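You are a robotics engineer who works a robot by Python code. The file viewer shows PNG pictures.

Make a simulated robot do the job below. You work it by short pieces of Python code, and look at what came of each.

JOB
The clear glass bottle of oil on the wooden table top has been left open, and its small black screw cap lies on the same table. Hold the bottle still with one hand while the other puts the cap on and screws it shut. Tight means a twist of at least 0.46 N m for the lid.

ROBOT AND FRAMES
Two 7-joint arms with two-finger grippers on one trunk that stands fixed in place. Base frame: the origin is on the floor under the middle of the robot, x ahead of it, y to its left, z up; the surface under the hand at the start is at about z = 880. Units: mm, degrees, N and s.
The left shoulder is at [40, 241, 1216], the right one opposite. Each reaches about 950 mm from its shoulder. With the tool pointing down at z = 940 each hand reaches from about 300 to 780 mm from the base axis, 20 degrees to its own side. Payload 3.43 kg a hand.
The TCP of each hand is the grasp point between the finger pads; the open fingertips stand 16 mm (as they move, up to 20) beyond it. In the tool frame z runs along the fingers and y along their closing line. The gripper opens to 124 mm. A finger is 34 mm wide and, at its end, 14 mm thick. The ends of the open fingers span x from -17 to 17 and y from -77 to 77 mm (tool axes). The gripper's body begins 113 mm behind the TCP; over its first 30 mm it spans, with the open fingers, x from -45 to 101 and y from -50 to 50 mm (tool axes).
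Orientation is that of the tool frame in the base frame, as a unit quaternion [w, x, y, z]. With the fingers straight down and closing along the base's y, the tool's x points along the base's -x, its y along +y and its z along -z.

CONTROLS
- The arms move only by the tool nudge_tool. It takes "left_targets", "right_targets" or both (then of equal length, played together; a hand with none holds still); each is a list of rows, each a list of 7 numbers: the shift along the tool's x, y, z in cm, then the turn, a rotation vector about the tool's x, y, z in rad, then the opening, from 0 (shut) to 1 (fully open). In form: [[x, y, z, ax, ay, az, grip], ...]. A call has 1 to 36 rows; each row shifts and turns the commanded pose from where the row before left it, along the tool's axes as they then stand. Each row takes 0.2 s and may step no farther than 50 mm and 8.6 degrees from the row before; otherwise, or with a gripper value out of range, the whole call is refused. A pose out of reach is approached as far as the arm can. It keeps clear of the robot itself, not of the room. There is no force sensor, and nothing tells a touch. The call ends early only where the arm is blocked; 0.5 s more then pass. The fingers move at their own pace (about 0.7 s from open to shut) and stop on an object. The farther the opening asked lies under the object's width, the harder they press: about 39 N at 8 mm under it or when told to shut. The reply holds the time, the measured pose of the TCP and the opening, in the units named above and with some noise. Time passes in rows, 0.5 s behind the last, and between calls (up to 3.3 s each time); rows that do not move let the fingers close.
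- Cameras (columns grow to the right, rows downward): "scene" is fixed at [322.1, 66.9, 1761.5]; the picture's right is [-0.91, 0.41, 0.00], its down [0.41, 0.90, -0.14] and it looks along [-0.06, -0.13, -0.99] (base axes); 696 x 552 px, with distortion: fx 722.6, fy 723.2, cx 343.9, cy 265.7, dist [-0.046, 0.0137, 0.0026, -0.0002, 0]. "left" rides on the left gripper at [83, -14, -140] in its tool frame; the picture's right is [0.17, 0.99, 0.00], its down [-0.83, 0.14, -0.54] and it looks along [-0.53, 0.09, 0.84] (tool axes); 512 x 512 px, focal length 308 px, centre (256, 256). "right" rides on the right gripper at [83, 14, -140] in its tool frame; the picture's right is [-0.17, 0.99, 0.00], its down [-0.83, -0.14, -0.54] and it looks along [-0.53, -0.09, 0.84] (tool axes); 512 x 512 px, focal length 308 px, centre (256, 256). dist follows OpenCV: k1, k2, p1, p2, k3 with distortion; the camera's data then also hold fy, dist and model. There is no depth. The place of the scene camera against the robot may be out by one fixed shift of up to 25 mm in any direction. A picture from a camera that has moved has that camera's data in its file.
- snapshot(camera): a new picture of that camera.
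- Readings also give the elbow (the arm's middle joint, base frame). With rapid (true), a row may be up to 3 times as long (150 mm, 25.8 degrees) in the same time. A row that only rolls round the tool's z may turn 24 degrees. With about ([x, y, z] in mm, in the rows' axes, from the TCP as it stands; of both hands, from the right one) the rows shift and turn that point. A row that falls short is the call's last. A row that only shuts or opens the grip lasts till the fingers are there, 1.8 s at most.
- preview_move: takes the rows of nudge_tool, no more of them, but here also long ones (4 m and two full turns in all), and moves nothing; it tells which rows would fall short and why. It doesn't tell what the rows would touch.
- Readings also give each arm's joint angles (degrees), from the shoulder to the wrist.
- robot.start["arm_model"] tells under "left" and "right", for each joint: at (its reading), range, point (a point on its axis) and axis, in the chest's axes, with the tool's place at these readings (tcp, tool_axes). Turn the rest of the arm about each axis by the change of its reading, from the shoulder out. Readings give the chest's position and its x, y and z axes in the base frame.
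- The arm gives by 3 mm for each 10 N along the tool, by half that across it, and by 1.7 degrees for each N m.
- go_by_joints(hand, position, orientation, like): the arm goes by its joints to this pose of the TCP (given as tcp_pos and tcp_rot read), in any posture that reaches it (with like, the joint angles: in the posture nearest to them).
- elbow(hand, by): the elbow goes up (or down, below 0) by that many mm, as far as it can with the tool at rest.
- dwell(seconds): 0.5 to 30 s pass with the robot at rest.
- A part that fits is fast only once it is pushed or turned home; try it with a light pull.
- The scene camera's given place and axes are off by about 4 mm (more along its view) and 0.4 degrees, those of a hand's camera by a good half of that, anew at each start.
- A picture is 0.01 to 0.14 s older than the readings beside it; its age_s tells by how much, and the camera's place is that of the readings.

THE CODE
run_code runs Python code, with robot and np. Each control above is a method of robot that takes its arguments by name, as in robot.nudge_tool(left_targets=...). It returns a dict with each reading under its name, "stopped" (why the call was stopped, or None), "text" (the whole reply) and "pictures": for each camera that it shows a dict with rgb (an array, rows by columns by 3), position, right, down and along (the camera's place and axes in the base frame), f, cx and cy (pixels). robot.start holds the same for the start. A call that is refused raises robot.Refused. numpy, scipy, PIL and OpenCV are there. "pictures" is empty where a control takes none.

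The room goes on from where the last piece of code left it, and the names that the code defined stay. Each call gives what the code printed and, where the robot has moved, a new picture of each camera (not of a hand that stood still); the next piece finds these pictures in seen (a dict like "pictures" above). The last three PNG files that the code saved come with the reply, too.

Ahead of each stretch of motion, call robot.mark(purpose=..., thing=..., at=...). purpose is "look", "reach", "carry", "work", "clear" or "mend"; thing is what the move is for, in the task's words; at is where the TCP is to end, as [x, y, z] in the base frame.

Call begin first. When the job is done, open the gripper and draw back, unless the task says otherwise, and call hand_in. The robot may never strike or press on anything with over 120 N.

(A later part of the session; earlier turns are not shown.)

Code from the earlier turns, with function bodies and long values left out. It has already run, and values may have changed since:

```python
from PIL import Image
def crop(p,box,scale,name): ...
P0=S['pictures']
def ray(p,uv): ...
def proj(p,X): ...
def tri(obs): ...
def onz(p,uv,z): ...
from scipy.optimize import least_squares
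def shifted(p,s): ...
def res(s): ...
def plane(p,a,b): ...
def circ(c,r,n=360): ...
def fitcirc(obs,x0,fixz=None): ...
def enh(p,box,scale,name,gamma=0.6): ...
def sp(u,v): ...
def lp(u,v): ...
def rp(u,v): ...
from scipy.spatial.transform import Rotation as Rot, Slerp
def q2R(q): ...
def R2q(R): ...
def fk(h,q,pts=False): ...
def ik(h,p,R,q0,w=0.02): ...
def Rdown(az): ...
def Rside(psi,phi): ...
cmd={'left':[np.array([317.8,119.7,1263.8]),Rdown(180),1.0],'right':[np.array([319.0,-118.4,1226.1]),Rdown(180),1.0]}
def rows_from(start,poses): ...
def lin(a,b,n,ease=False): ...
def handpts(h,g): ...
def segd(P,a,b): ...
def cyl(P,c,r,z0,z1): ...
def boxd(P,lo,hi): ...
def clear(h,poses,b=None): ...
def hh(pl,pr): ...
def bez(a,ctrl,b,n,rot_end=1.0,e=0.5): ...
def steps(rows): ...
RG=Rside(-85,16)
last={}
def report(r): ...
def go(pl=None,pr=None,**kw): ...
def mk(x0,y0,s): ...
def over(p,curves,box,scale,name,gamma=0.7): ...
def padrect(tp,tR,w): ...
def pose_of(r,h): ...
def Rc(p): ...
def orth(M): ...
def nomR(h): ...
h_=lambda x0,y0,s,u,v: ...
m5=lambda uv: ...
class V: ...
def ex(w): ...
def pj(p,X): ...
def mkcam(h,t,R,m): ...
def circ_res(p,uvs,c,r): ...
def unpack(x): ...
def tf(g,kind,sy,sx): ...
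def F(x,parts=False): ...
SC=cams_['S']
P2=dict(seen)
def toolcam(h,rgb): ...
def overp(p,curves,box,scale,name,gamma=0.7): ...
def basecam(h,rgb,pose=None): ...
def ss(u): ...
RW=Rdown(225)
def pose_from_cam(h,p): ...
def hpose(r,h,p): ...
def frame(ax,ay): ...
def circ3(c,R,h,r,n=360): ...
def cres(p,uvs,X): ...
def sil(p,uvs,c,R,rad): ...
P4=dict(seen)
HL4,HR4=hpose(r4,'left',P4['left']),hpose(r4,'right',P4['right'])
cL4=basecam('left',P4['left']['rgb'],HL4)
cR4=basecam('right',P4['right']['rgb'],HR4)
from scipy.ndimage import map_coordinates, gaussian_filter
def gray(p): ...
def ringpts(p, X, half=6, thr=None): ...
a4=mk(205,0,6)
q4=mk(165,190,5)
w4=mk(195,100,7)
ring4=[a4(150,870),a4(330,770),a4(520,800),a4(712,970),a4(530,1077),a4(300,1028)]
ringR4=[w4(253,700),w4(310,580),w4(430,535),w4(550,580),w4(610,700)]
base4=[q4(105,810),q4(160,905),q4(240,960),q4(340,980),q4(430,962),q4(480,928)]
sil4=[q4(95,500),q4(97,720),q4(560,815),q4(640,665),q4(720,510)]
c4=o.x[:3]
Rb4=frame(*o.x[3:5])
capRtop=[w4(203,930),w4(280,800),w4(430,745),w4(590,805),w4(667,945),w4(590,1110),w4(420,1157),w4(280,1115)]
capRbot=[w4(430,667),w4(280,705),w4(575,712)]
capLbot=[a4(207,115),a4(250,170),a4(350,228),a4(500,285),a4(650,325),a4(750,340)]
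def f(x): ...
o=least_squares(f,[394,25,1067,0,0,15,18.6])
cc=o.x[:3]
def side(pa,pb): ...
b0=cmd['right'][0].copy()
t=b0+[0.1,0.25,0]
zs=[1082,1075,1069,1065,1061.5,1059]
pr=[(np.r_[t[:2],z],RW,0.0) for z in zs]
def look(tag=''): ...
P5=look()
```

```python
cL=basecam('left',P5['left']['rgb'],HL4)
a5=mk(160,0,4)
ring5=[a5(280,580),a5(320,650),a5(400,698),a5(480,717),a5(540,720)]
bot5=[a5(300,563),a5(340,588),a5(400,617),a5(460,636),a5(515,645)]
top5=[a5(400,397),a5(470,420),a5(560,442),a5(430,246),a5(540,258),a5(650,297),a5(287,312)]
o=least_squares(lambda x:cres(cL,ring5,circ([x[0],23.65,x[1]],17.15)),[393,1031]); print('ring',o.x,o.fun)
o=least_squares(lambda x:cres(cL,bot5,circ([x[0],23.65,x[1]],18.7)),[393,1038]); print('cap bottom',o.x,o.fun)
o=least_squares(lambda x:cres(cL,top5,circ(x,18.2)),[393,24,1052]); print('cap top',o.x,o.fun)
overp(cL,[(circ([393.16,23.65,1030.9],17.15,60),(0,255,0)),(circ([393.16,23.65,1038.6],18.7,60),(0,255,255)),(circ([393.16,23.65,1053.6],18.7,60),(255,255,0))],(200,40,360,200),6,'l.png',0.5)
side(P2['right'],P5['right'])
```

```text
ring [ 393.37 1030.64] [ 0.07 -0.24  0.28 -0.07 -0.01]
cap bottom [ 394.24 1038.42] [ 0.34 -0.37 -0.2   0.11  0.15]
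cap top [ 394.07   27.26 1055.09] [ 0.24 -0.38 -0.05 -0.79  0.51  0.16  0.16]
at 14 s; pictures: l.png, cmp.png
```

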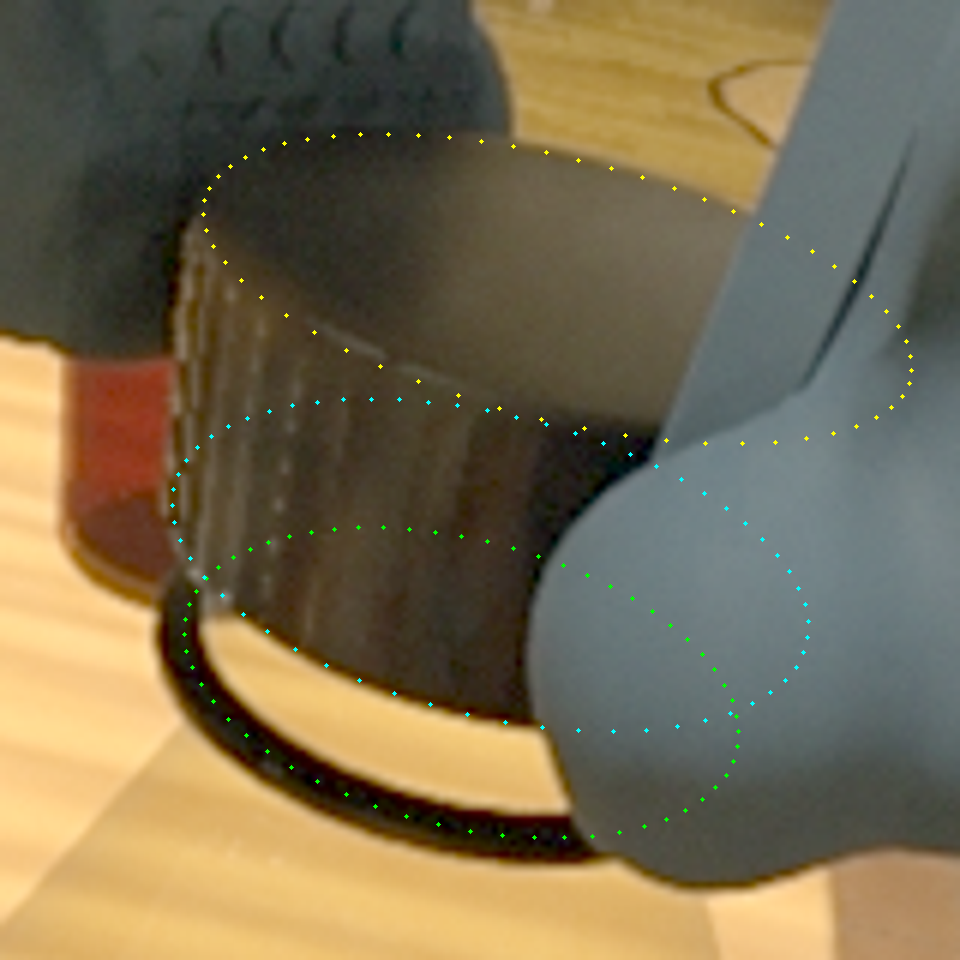

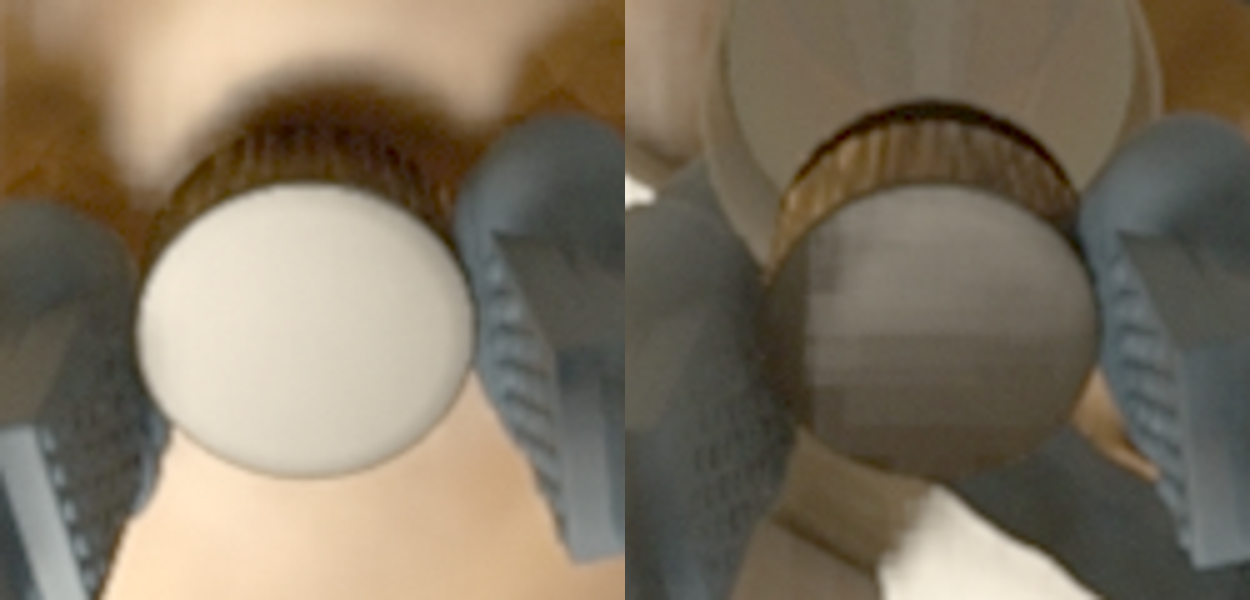

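```python
def go_rows(rows,about=(0,0,0),h='right'):
    ab=np.array(about,float); kw={'about':[float(v) for v in ab]} if ab.any() else {}
    rows=[[float(v) for v in r] for r in rows]
    r=robot.nudge_tool(**{h+'_targets':rows},**kw)
    p,R,g=cmd[h]; a=p+R@ab
    for w in rows:
        a=a+R@np.array(w[:3])*10; R=R@Rot.from_rotvec(w[3:6]).as_matrix(); g=w[6]
    cmd[h]=[a-R@ab,R,g]; last['r']=r; report(r); return r
def roll(degs,g): return [[0,0,0,0,0,np.radians(d),g] for d in degs]
d=cmd['right'][1].T@np.array([-0.3,-0.2,-3.2])/10
rows=[[*d,0,0,0,0.0]]+roll([10,18,22,23,23,22,14,7],0.0)
print(robot.preview_move(right_targets=[[float(v) for v in r] for r in rows])['text'])
robot.mark(purpose='work',thing='screw cap: first clockwise turn',at=[393.0,23.0,1055.8])
r6=go_rows(rows,about=(1.5,0,0))
P6=look()
```

```text
every row is in reach
left pos [393.3  17.1 975.1] err [-0.9 -0.9  3.1] rot err(base) [-0.41 0.14 0.06] az -84.3 open 60.4 q [60.0, 59.9, -87.5, 125.4, -51.1, 20.7, -79.2] elbow [221.4, 540.1, 1111.5]
right pos [ 391.7   22.9 1058.4] err [-1.23  0.11  2.6 ] rot err(base) [0.23 -0.25 0.19] az 86.2 open 36.9 q [88.9, 14.0, -74.5, 111.1, -134.0, 131.9, -37.1] elbow [403.0, -300.1, 1216.7]
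stopped None clock 16.6
left cam-pose err [-0.66 -1.9   1.3 ] [-0.39  0.09  0.07]
right cam-pose err [ 1.05 -2.56  3.12] [ 0.14 -0.22  0.29]
at 17 s; pictures: scene, right, l.png
```

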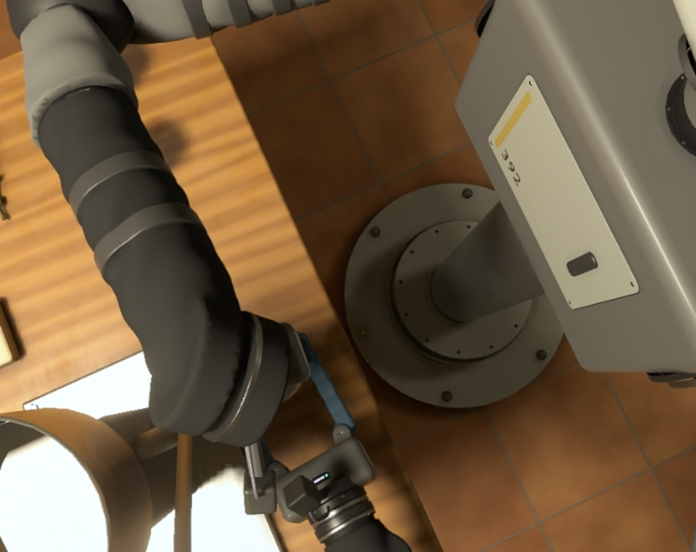

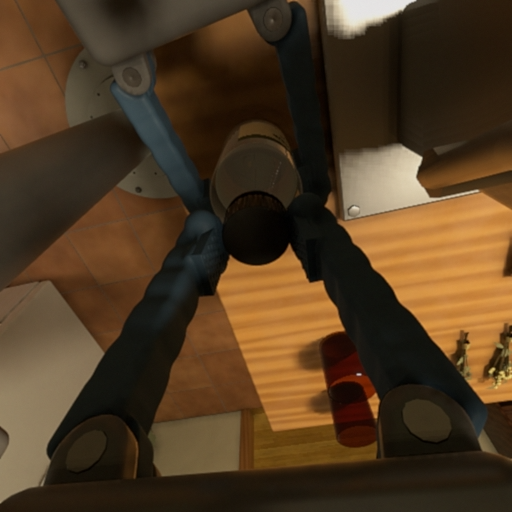

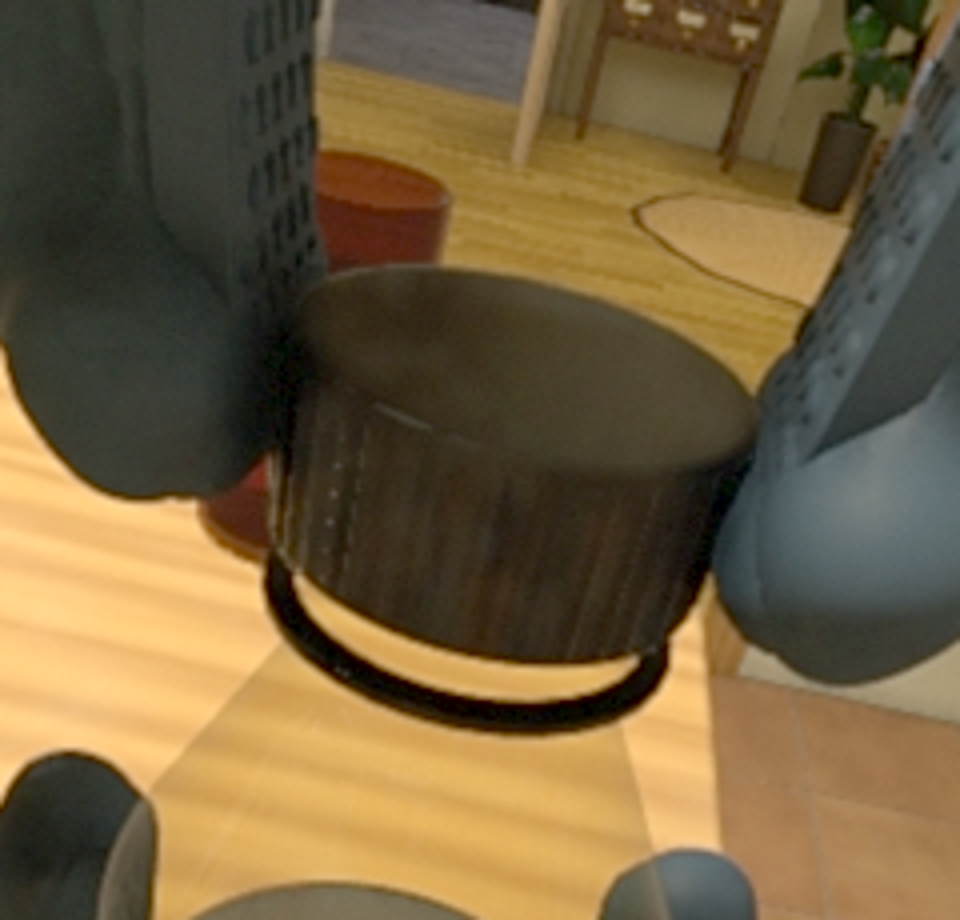

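```python
def capheight(P,name='l.png'):
    c=basecam('left',P['left']['rgb'],HL4); G=P['left']['rgb'].astype(float)[...,0]
    out=[]
    for u in (256,265,274,283):
        col=G[135:195,u]; out.append(np.round(col).astype(int))
    return out
def gap(P):
    # bright gap between the cap's lower edge and the collar, in mm of height on the near side
    c=basecam('left',P['left']['rgb'],HL4); G=P['left']['rgb'].astype(float)[...,0]; res=[]
    for ang in (70,80,90,100):
        zs=np.arange(1029,1044,0.1); a=np.radians(ang)
        X=np.stack([np.full_like(zs,393.3+18.7*np.cos(a)),np.full_like(zs,23.65+18.7*np.sin(a)),zs],1); uv=pj(c,X)
        v=map_coordinates(G,[uv[:,1],uv[:,0]],order=1); m=(zs>1032.3); k=np.where(m)[0][np.argmax(v[m])]; th=(v[k]+v[-10:].mean())/2
        j=k
        while j<len(v)-1 and v[j]>th: j+=1
        res.append(zs[j])
    return np.array(res)
print(gap(P5),gap(P6))
AX=np.array([393.0,23.9])
d=cmd['right'][1].T@(np.r_[AX,1056.3]-cmd['right'][0])/10
G=0.42
rows=[[0,0,0,0,0,0,G],[*d,0,0,np.radians(-8),G]]+roll([-20,-23.5,-23.5,-23.5,-23.5,-14],G)+[[0,0,0,0,0,0,G],[0,0,0,0,0,0,0.0]]+[[0,0,0.15,0,0,np.radians(8),0.0]]+roll([18,22,22,22,20,15,9],0.0)
pv=robot.preview_move(right_targets=[[float(v) for v in r] for r in rows])['text']; print(pv)
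print(clear('right',[(np.r_[AX,1055.5],Rdown(a),G) for a in range(86,226,6)]))
if pv=='every row is in reach':
    robot.mark(purpose='work',thing='screw cap: regrip and second clockwise turn',at=[393.0,23.9,1054.8])
    r7=go_rows(rows); P7=look(); print(gap(P7))
```

```text
[1038.3 1038.3 1038.4 1038.3] [1036.8 1036.8 1036.8 1036.8]
every row is in reach
{'lever': 17.8, 'ball': 55.1, 'axle': 19.4, 'hopper': 32.3, 'box': 65.8, 'table': 152.5, 'plate': 141.9}
left pos [393.5  16.2 973. ] err [-0.7 -1.8  1. ] rot err(base) [-0.35 -0.10 -1.08] az -86.3 open 60.4 q [59.8, 59.4, -86.7, 124.6, -50.9, 22.7, -80.8] elbow [224.7, 543.9, 1110.5]
right pos [ 392.8   24.8 1054.8] err [-0.2  0.9  0. ] rot err(base) [0.24 -0.09 1.57] az 87.6 open 36.9 q [89.6, 14.2, -75.7, 110.9, -132.1, 129.7, -37.1] elbow [402.5, -299.0, 1221.8]
stopped None clock 21.9
left cam-pose err [-0.13 -2.79  1.39] [-0.49 -0.03 -1.16]
right cam-pose err [ 0.49 -1.17 -0.09] [0.13 0.02 1.46]
[1035.7 1035.7 1035.8 1035.8]
at 22 s; pictures: scene, right, l.png
```

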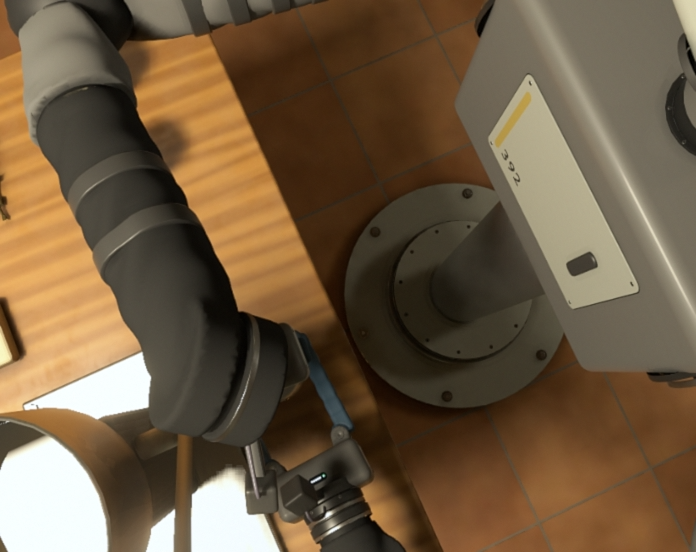

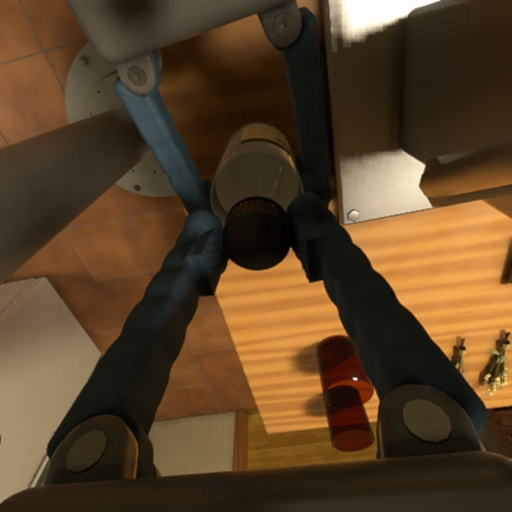

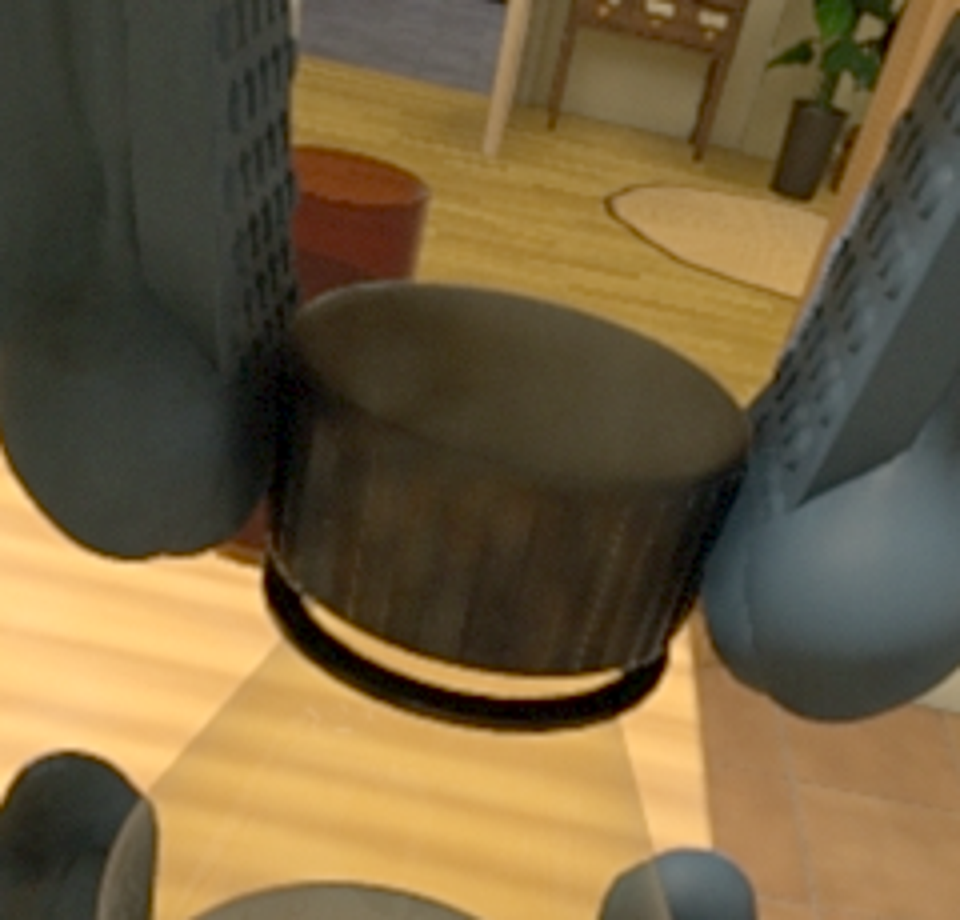

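```python
robot.mark(purpose='work',thing='screw cap: last snug twist',at=[393.0,23.9,1054.8])
r8=go_rows(roll([4],0.0)); P8=look(); print(gap(P8))
def side2(ps,box,s,name,gm=0.6):
    A=[np.array(Image.fromarray((255*(p['rgb'][box[1]:box[3],box[0]:box[2]]/255)**gm).astype(np.uint8)).resize(((box[2]-box[0])*s,(box[3]-box[1])*s),Image.BICUBIC)) for p in ps]
    Image.fromarray(np.hstack(A)).save(name)
side2([P6['left'],P7['left'],P8['left']],(175,55,355,395),3,'cmp.png')
```

```text
left pos [393.5  16.2 973. ] err [-0.7 -1.8  1. ] rot err(base) [-0.35 -0.20 -1.21] az -86.8 open 60.4 q [59.6, 59.4, -86.5, 124.5, -50.7, 22.9, -81.0] elbow [223.9, 541.1, 1109.1]
right pos [ 393.    24.7 1054.8] err [0.  0.8 0. ] rot err(base) [0.16 -0.01 1.27] az 83.3 open 36.9 q [88.6, 13.8, -74.7, 110.8, -134.1, 131.6, -34.1] elbow [403.3, -301.4, 1214.4]
stopped None clock 22.7
left cam-pose err [-0.05 -2.73  1.34] [-0.51 -0.   -1.24]
right cam-pose err [ 0.58 -1.47  1.  ] [ 0.13 -0.04  1.27]
[1035.7 1035.7 1035.7 1035.8]
at 23 s; pictures: scene, right, l.png, cmp.png
```

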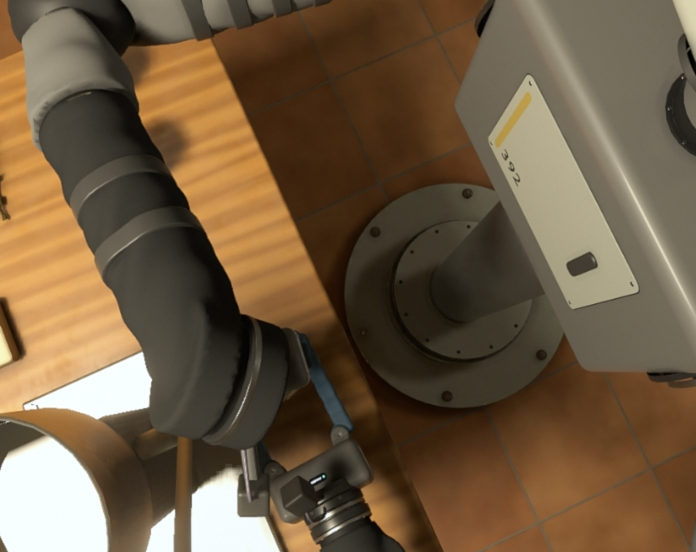

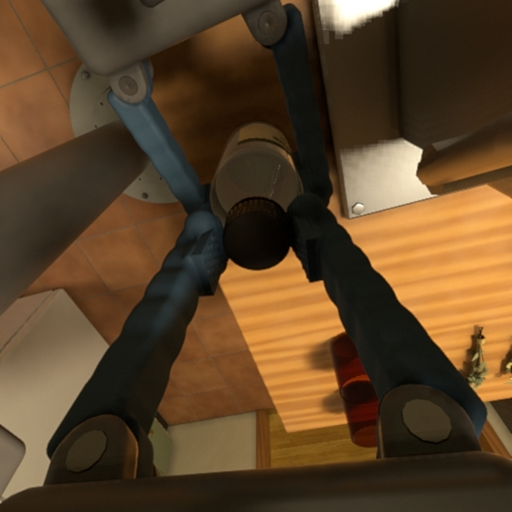

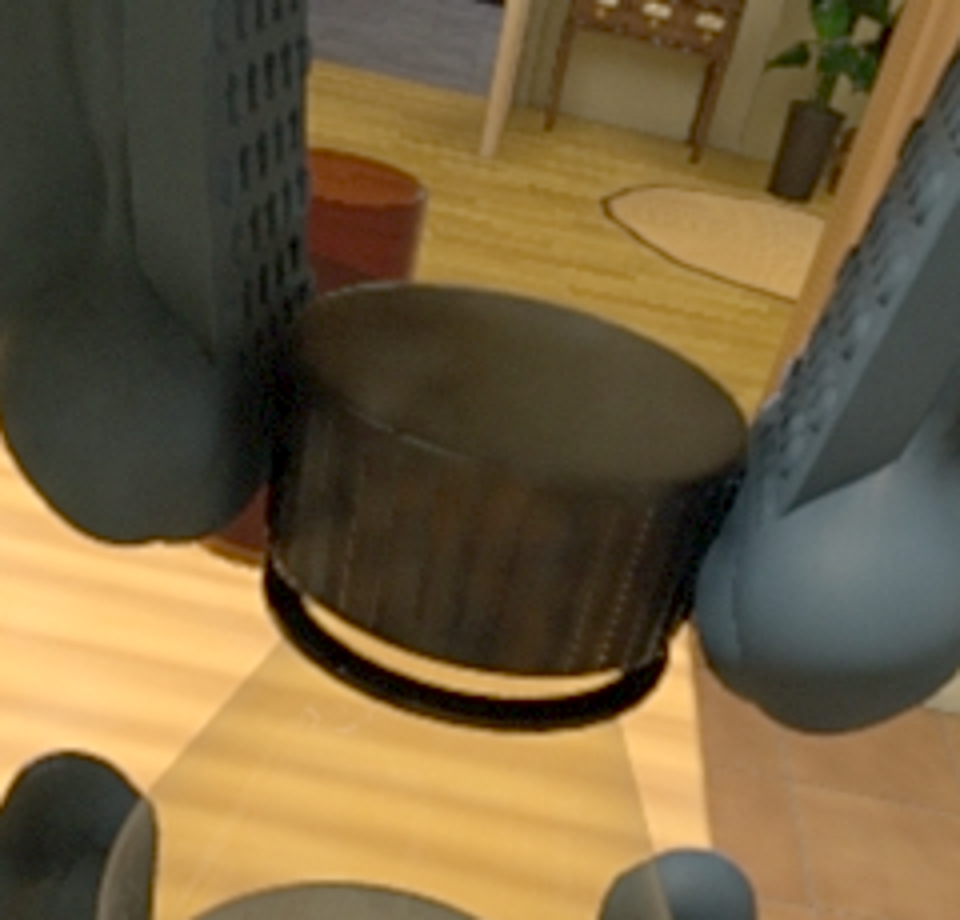

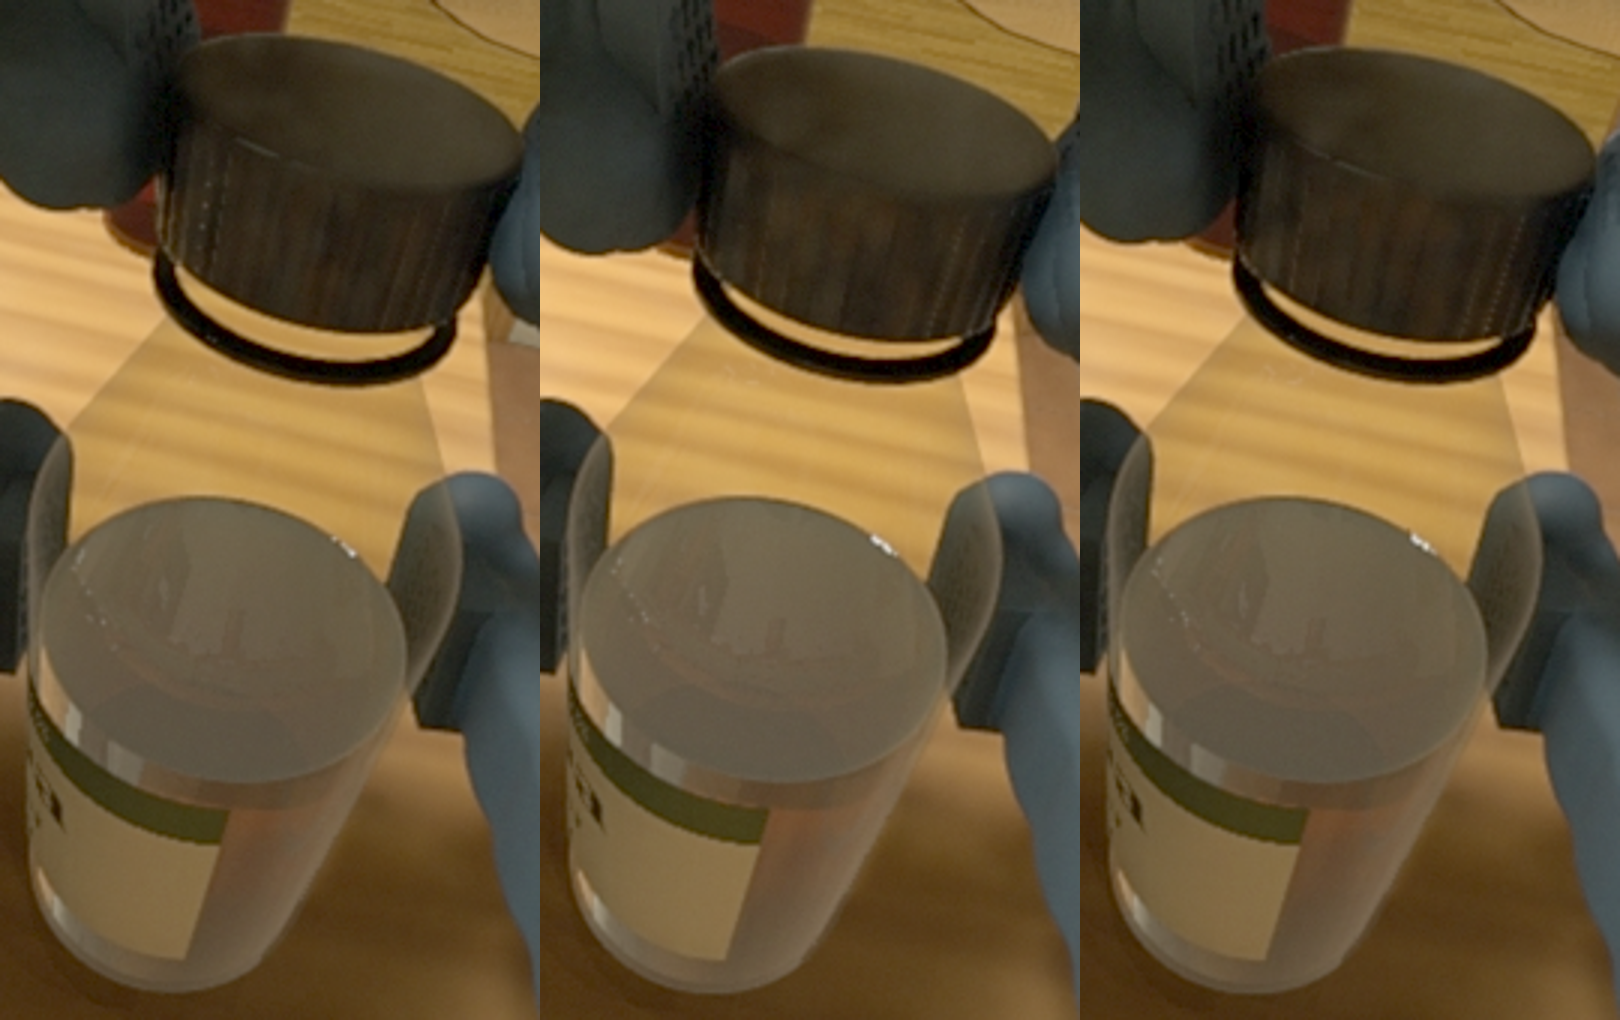

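```python
import matplotlib; matplotlib.use('Agg'); import matplotlib.pyplot as plt
def unwrapL(P):
    c=basecam('left',P['left']['rgb'],HL4); G=P['left']['rgb'].astype(float).mean(2)
    A=np.radians(np.arange(20,150,0.25)); o=[]
    for z in np.arange(1038,1049,0.25):
        uv=pj(c,np.stack([393.3+18.7*np.cos(A),23.65+18.7*np.sin(A),np.full_like(A,z)],1)); o.append(map_coordinates(G,[uv[:,1],uv[:,0]],order=1))
    return np.degrees(A),np.array(o)
def unwrapR(P):
    c=toolcam('right',P['right']['rgb']); G=P['right']['rgb'].astype(float).mean(2)
    A=np.radians(np.arange(-60,60,0.25)); o=[]
    for z in np.arange(7,17,0.25):
        uv=pj(c,np.stack([18.7*np.cos(A),18.7*np.sin(A),np.full_like(A,z)],1)); o.append(map_coordinates(G,[uv[:,1],uv[:,0]],order=1))
    return np.degrees(A),np.array(o)
fig,ax=plt.subplots(2,1,figsize=(14,9))
for P,n in ((P7,'before'),(P8,'after')):
    a_,U=unwrapL(P); ax[0].plot(a_,U.mean(0),label=n); a_,U=unwrapR(P); ax[1].plot(a_,U.mean(0),label=n)
ax[0].legend();ax[0].set_title('left cam');ax[1].set_title('right cam'); plt.savefig('ribs.png'); plt.close()
side2([P7['right'],P8['right']],(215,185,300,240),9,'cmp.png',0.4)
```

```text
Traceback (most recent call last):
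  File "code31", line 2, in <module>
    import matplotlib; matplotlib.use('Agg'); import matplotlib.pyplot as plt
    ^^^^^^^^^^^^^^^^^
ModuleNotFoundError: No module named 'matplotlib'
at 23 s; pictures: none, as the robot has not moved
```

```python
def unwrapL(P):
    c=basecam('left',P['left']['rgb'],HL4); G=P['left']['rgb'].astype(float).mean(2)
    A=np.radians(np.arange(20,150,0.125)); o=[]
    for z in np.arange(1038,1049,0.1):
        uv=pj(c,np.stack([393.3+18.7*np.cos(A),23.65+18.7*np.sin(A),np.full_like(A,z)],1)); o.append(map_coordinates(G,[uv[:,1],uv[:,0]],order=1))
    return np.array(o)
def unwrapR(P):
    c=toolcam('right',P['right']['rgb']); G=P['right']['rgb'].astype(float).mean(2)
    A=np.radians(np.arange(-65,65,0.125)); o=[]
    for z in np.arange(6,17,0.1):
        uv=pj(c,np.stack([18.7*np.cos(A),18.7*np.sin(A),np.full_like(A,z)],1)); o.append(map_coordinates(G,[uv[:,1],uv[:,0]],order=1))
    return np.array(o)
from scipy.ndimage import gaussian_filter1d
ims=[];prof={}
for nm,fn in (('L',unwrapL),('R',unwrapR)):
    for k,P in ((7,P7),(8,P8)):
        U=fn(P); m=U.mean(0); m=gaussian_filter1d(m,4)-gaussian_filter1d(m,50); prof[nm,k]=m
        ims+= [np.clip(128+(U-gaussian_filter1d(U.mean(0),50))*10,0,255),np.tile(np.clip(128+m*35,0,255),(60,1)),np.zeros((8,U.shape[1]))]
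    a_,b_=prof[nm,7][100:-100],prof[nm,8]
    print(nm,[(s/8,round(float(np.corrcoef(a_,b_[100+s:len(b_)-100+s])[0,1]),2)) for s in range(-64,65,8)])
Image.fromarray(np.vstack(ims).astype(np.uint8)).save('ribs.png')
def side2(ps,box,s,name,gm=0.6):
    A=[np.array(Image.fromarray((255*(p['rgb'][box[1]:box[3],box[0]:box[2]]/255)**gm).astype(np.uint8)).resize(((box[2]-box[0])*s,(box[3]-box[1])*s),Image.BICUBIC)) for p in ps]
    Image.fromarray(np.hstack(A)).save(name)
side2([P7['right'],P8['right']],(215,185,300,240),9,'cmp.png',0.4)
```

```text
L [(-8.0, -0.45), (-7.0, -0.39), (-6.0, -0.15), (-5.0, 0.23), (-4.0, 0.62), (-3.0, 0.84), (-2.0, 0.75), (-1.0, 0.4), (0.0, -0.04), (1.0, -0.36), (2.0, -0.48), (3.0, -0.38), (4.0, -0.11), (5.0, 0.2), (6.0, 0.4), (7.0, 0.35), (8.0, 0.09)]
R [(-8.0, -0.15), (-7.0, -0.41), (-6.0, -0.47), (-5.0, -0.31), (-4.0, 0.03), (-3.0, 0.42), (-2.0, 0.69), (-1.0, 0.71), (0.0, 0.47), (1.0, 0.06), (2.0, -0.35), (3.0, -0.59), (4.0, -0.59), (5.0, -0.35), (6.0, 0.03), (7.0, 0.38), (8.0, 0.54)]
at 23 s; pictures: ribs.png, cmp.png
```

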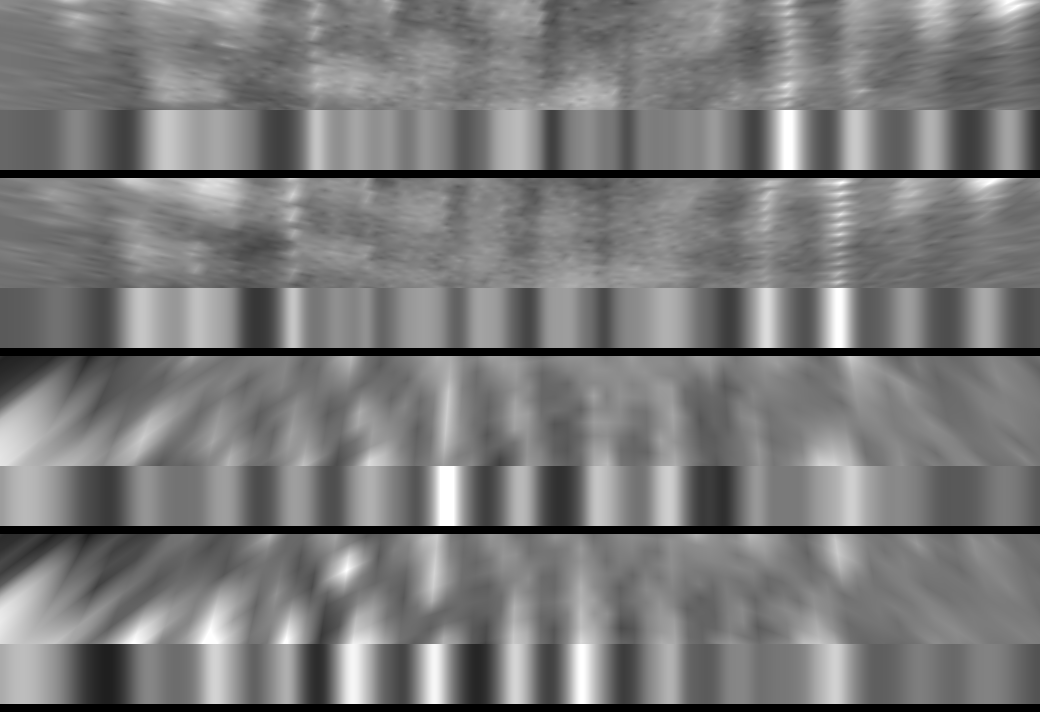

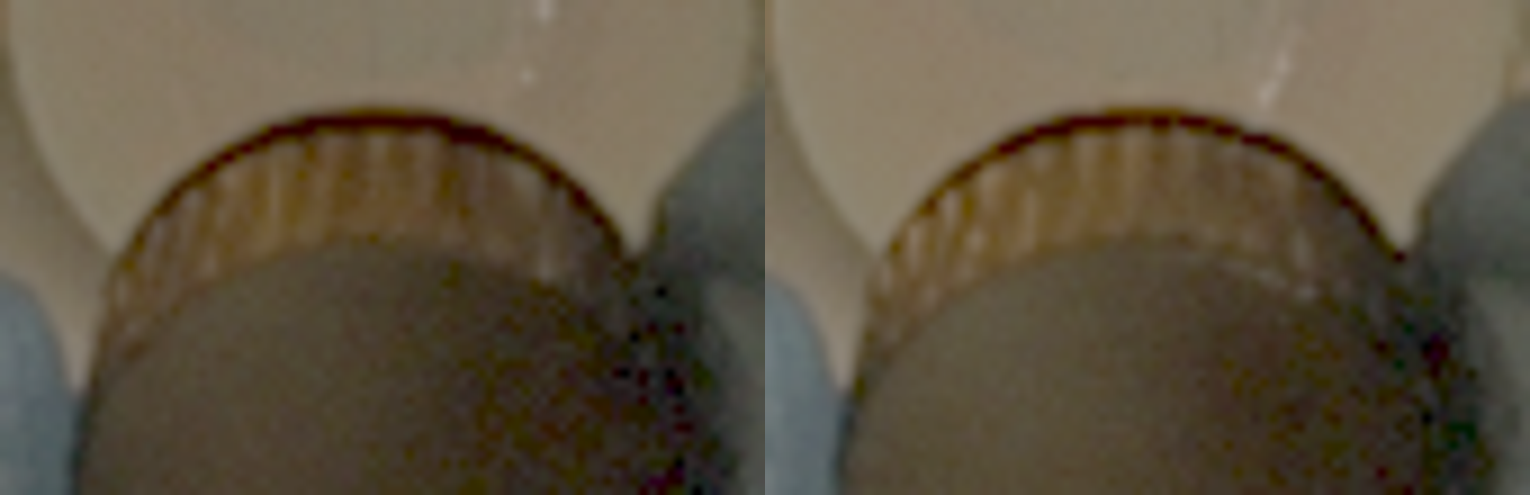

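```python
pR,RR,_=cmd['right']; pL=cmd['left'][0]
a_=(pR,RR,0.5); endR=np.array([345.,-85.,1135.])
pr=[a_]+bez(a_,[pR+[-2,-2,55],pR+[-20,-30,75]],(endR,RR,0.5),11,e=0.6)
endL=pL-115*RG[:,2]+[-8,0,10]
pl=[(pL,RG,0.0)]+[(pL,RG,0.82)]*5+bez((pL,RG,0.82),[pL-60*RG[:,2]],(endL,RG,0.82),6,e=0.7)
BT=np.array([393.2,23.7])
cr=clear('right',pr); cl=clear('left',pl[1:]); print(cr,cl,hh(pl,pr))
def capclear(h,poses): 
    o=[]
    for p,R,g in poses:
        P=handpts(h,g)@R.T+p; o.append(min(cyl(P,BT,33.3,880,1010).min(),cyl(P,BT,19,880,1052).min()))
    return np.array(o)
print(capclear('right',pr),capclear('left',pl[1:]))
rl,rr=rows_from(cmd['left'],pl),rows_from(cmd['right'],pr); print(steps(rl),steps(rr))
rl[0][:6]=[0.]*6; rr[0][:6]=[0.]*6
pv=robot.preview_move(left_targets=rl,right_targets=rr)['text']; print(pv)
if pv=='every row is in reach' and min(cr.values())>15 and min(cl.values())>15 and hh(pl,pr)>15:
    robot.mark(purpose='clear',thing='capped bottle of oil',at=[float(v) for v in endR])
    r9=robot.nudge_tool(left_targets=rl,right_targets=rr); cmd['left']=list(pl[-1]); cmd['right']=list(pr[-1]); report(r9)
```

```text
{'lever': 17.3, 'ball': 37.3, 'axle': 15.9, 'hopper': 27.9, 'box': 61.5, 'table': 151.8, 'plate': 140.6} {'lever': 56.1, 'ball': 135.0, 'axle': 45.7, 'hopper': 93.7, 'box': 45.1, 'table': 64.5, 'plate': 51.1} 33.18403880181664
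[11.77 11.43 11.02 17.84 28.14 38.02 46.97 55.49 65.77 77.94 90.13 99.64] [17.05 17.05 17.05 17.05 17.05 17.13 17.49 23.13 36.71 52.06 61.75]
(np.float64(26.038936514929972), np.float64(6.639028745429792e-15)) (np.float64(19.07503199478327), np.float64(9.271591442154865e-15))
every row is in reach
left pos [ 376.5  129.8 1014.1] err [-0.07  1.68  0.4 ] rot err(base) [0.11 0.00 -0.02] az -85.1 open 101.6 q [53.2, 78.5, -74.6, 127.8, -39.9, 39.3, -97.6] elbow [129.1, 594.0, 1162.2]
right pos [ 344.3  -88.3 1134.6] err [-0.7 -3.3 -0.4] rot err(base) [0.31 -0.18 -0.19] az 81.8 open 61.6 q [94.9, 29.7, -64.6, 125.7, -124.2, 140.8, -35.9] elbow [368.1, -399.8, 1256.1]
stopped None clock 26.0
at 26 s; pictures: scene, right, left
```

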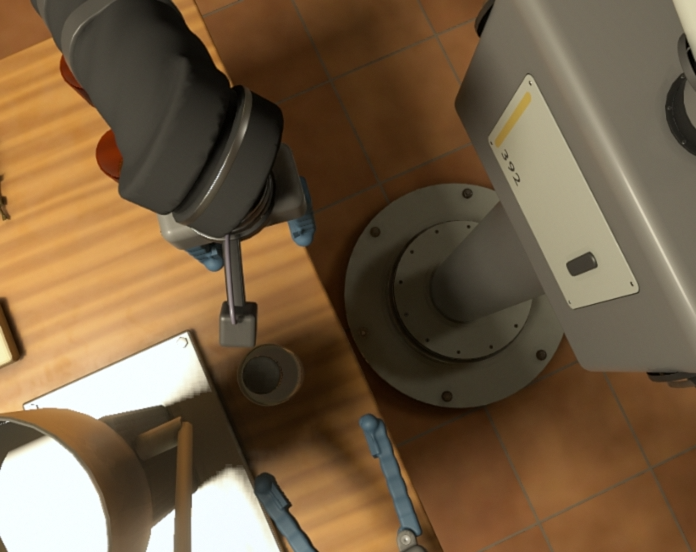

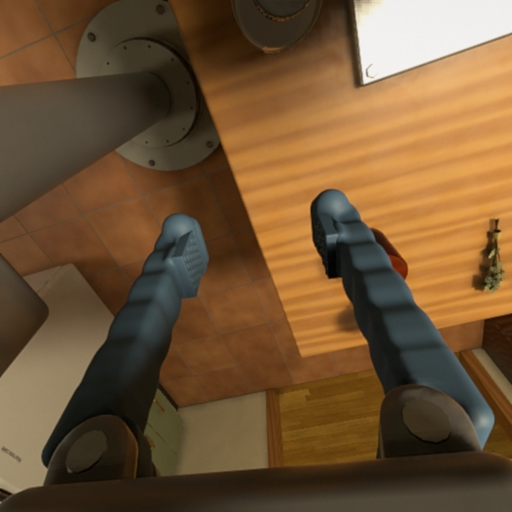

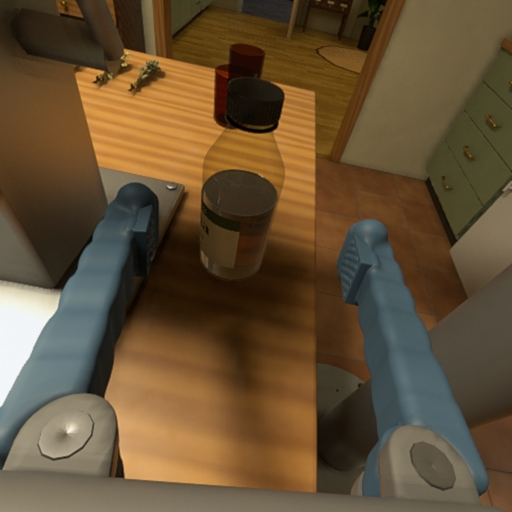

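```python
P9=dict(seen); H9=hpose(r9,'left',P9['left']); c9=basecam('left',P9['left']['rgb'],H9)
overp(c9,[(circ([393.2,23.7,z],r,48),col) for z,r,col in ((1031,17.15,(0,255,0)),(1035.7,18.7,(0,255,255)),(1050.7,18.7,(255,255,0)),(969.5,30.8,(255,0,0)),(881,33,(255,0,255)))],(180,60,310,295),5,'l.png',0.6)
side2([P0['scene'],P9['scene']],(0,30,340,552),2,'cmp.png',0.7)
print('cap top in scene',onz(SC,(261.5,375),1050.7),'moved',np.linalg.norm(np.array([393.2,23.7])-[425.6,44.4]))
```

```text
cap top in scene [ 394.26   26.27 1050.7 ] moved 38.44801685392892
at 26 s; pictures: l.png, cmp.png
```

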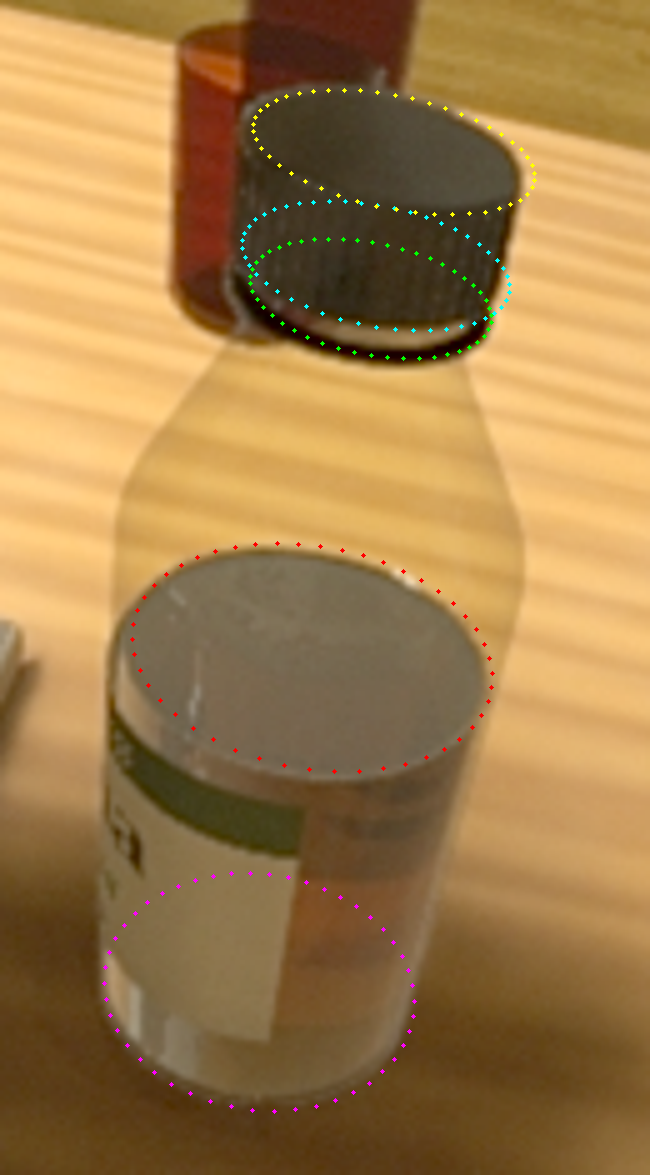

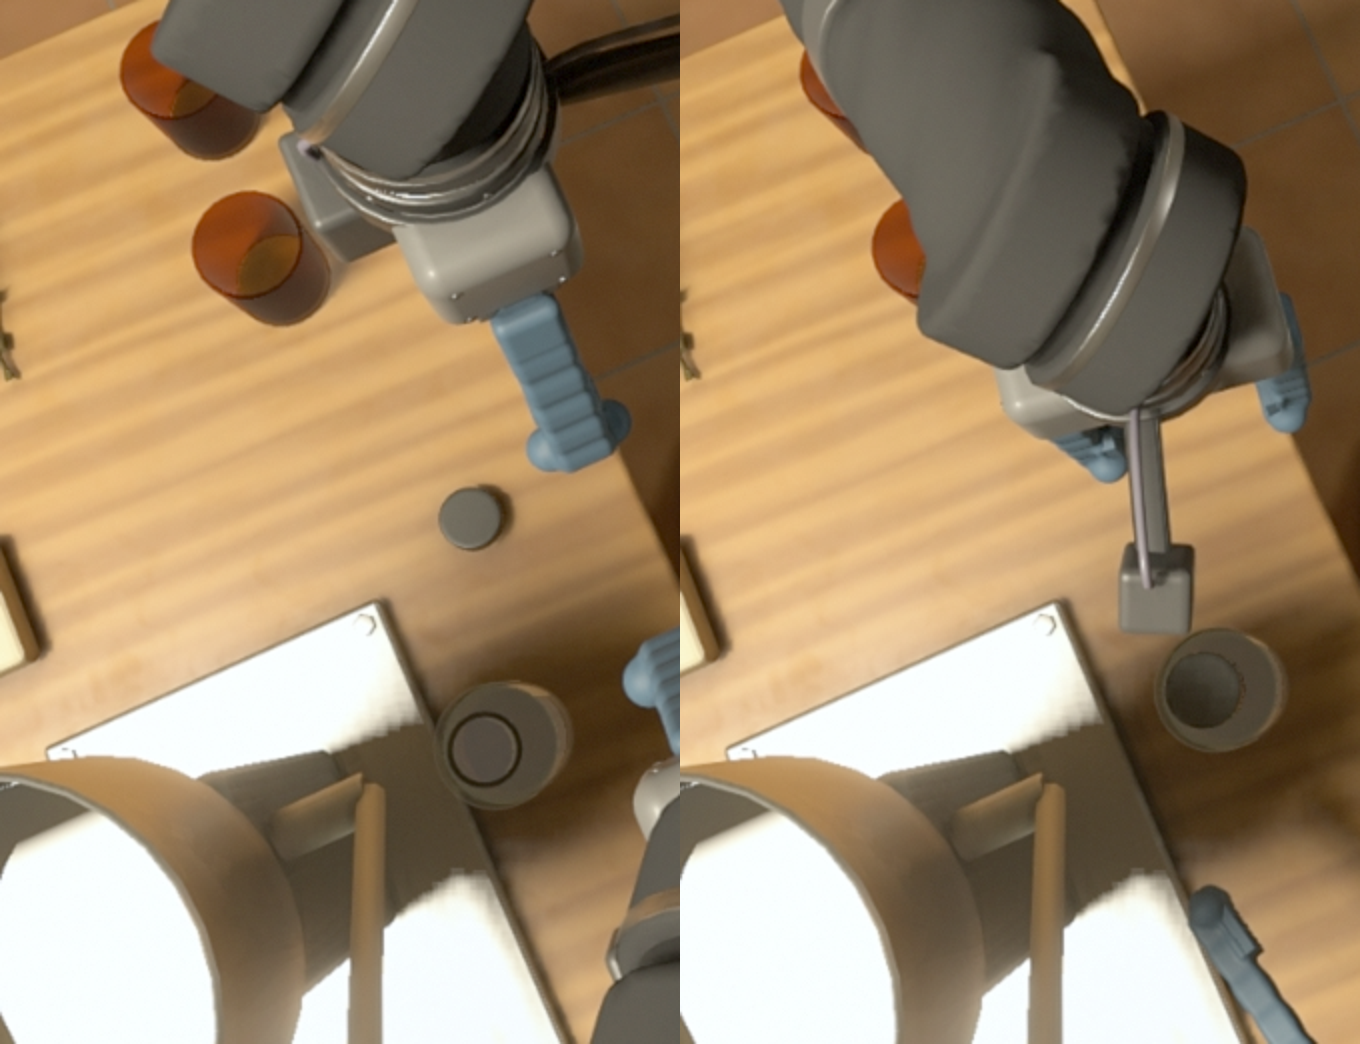

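Request:
hand_in()

```text
Handed in.
```

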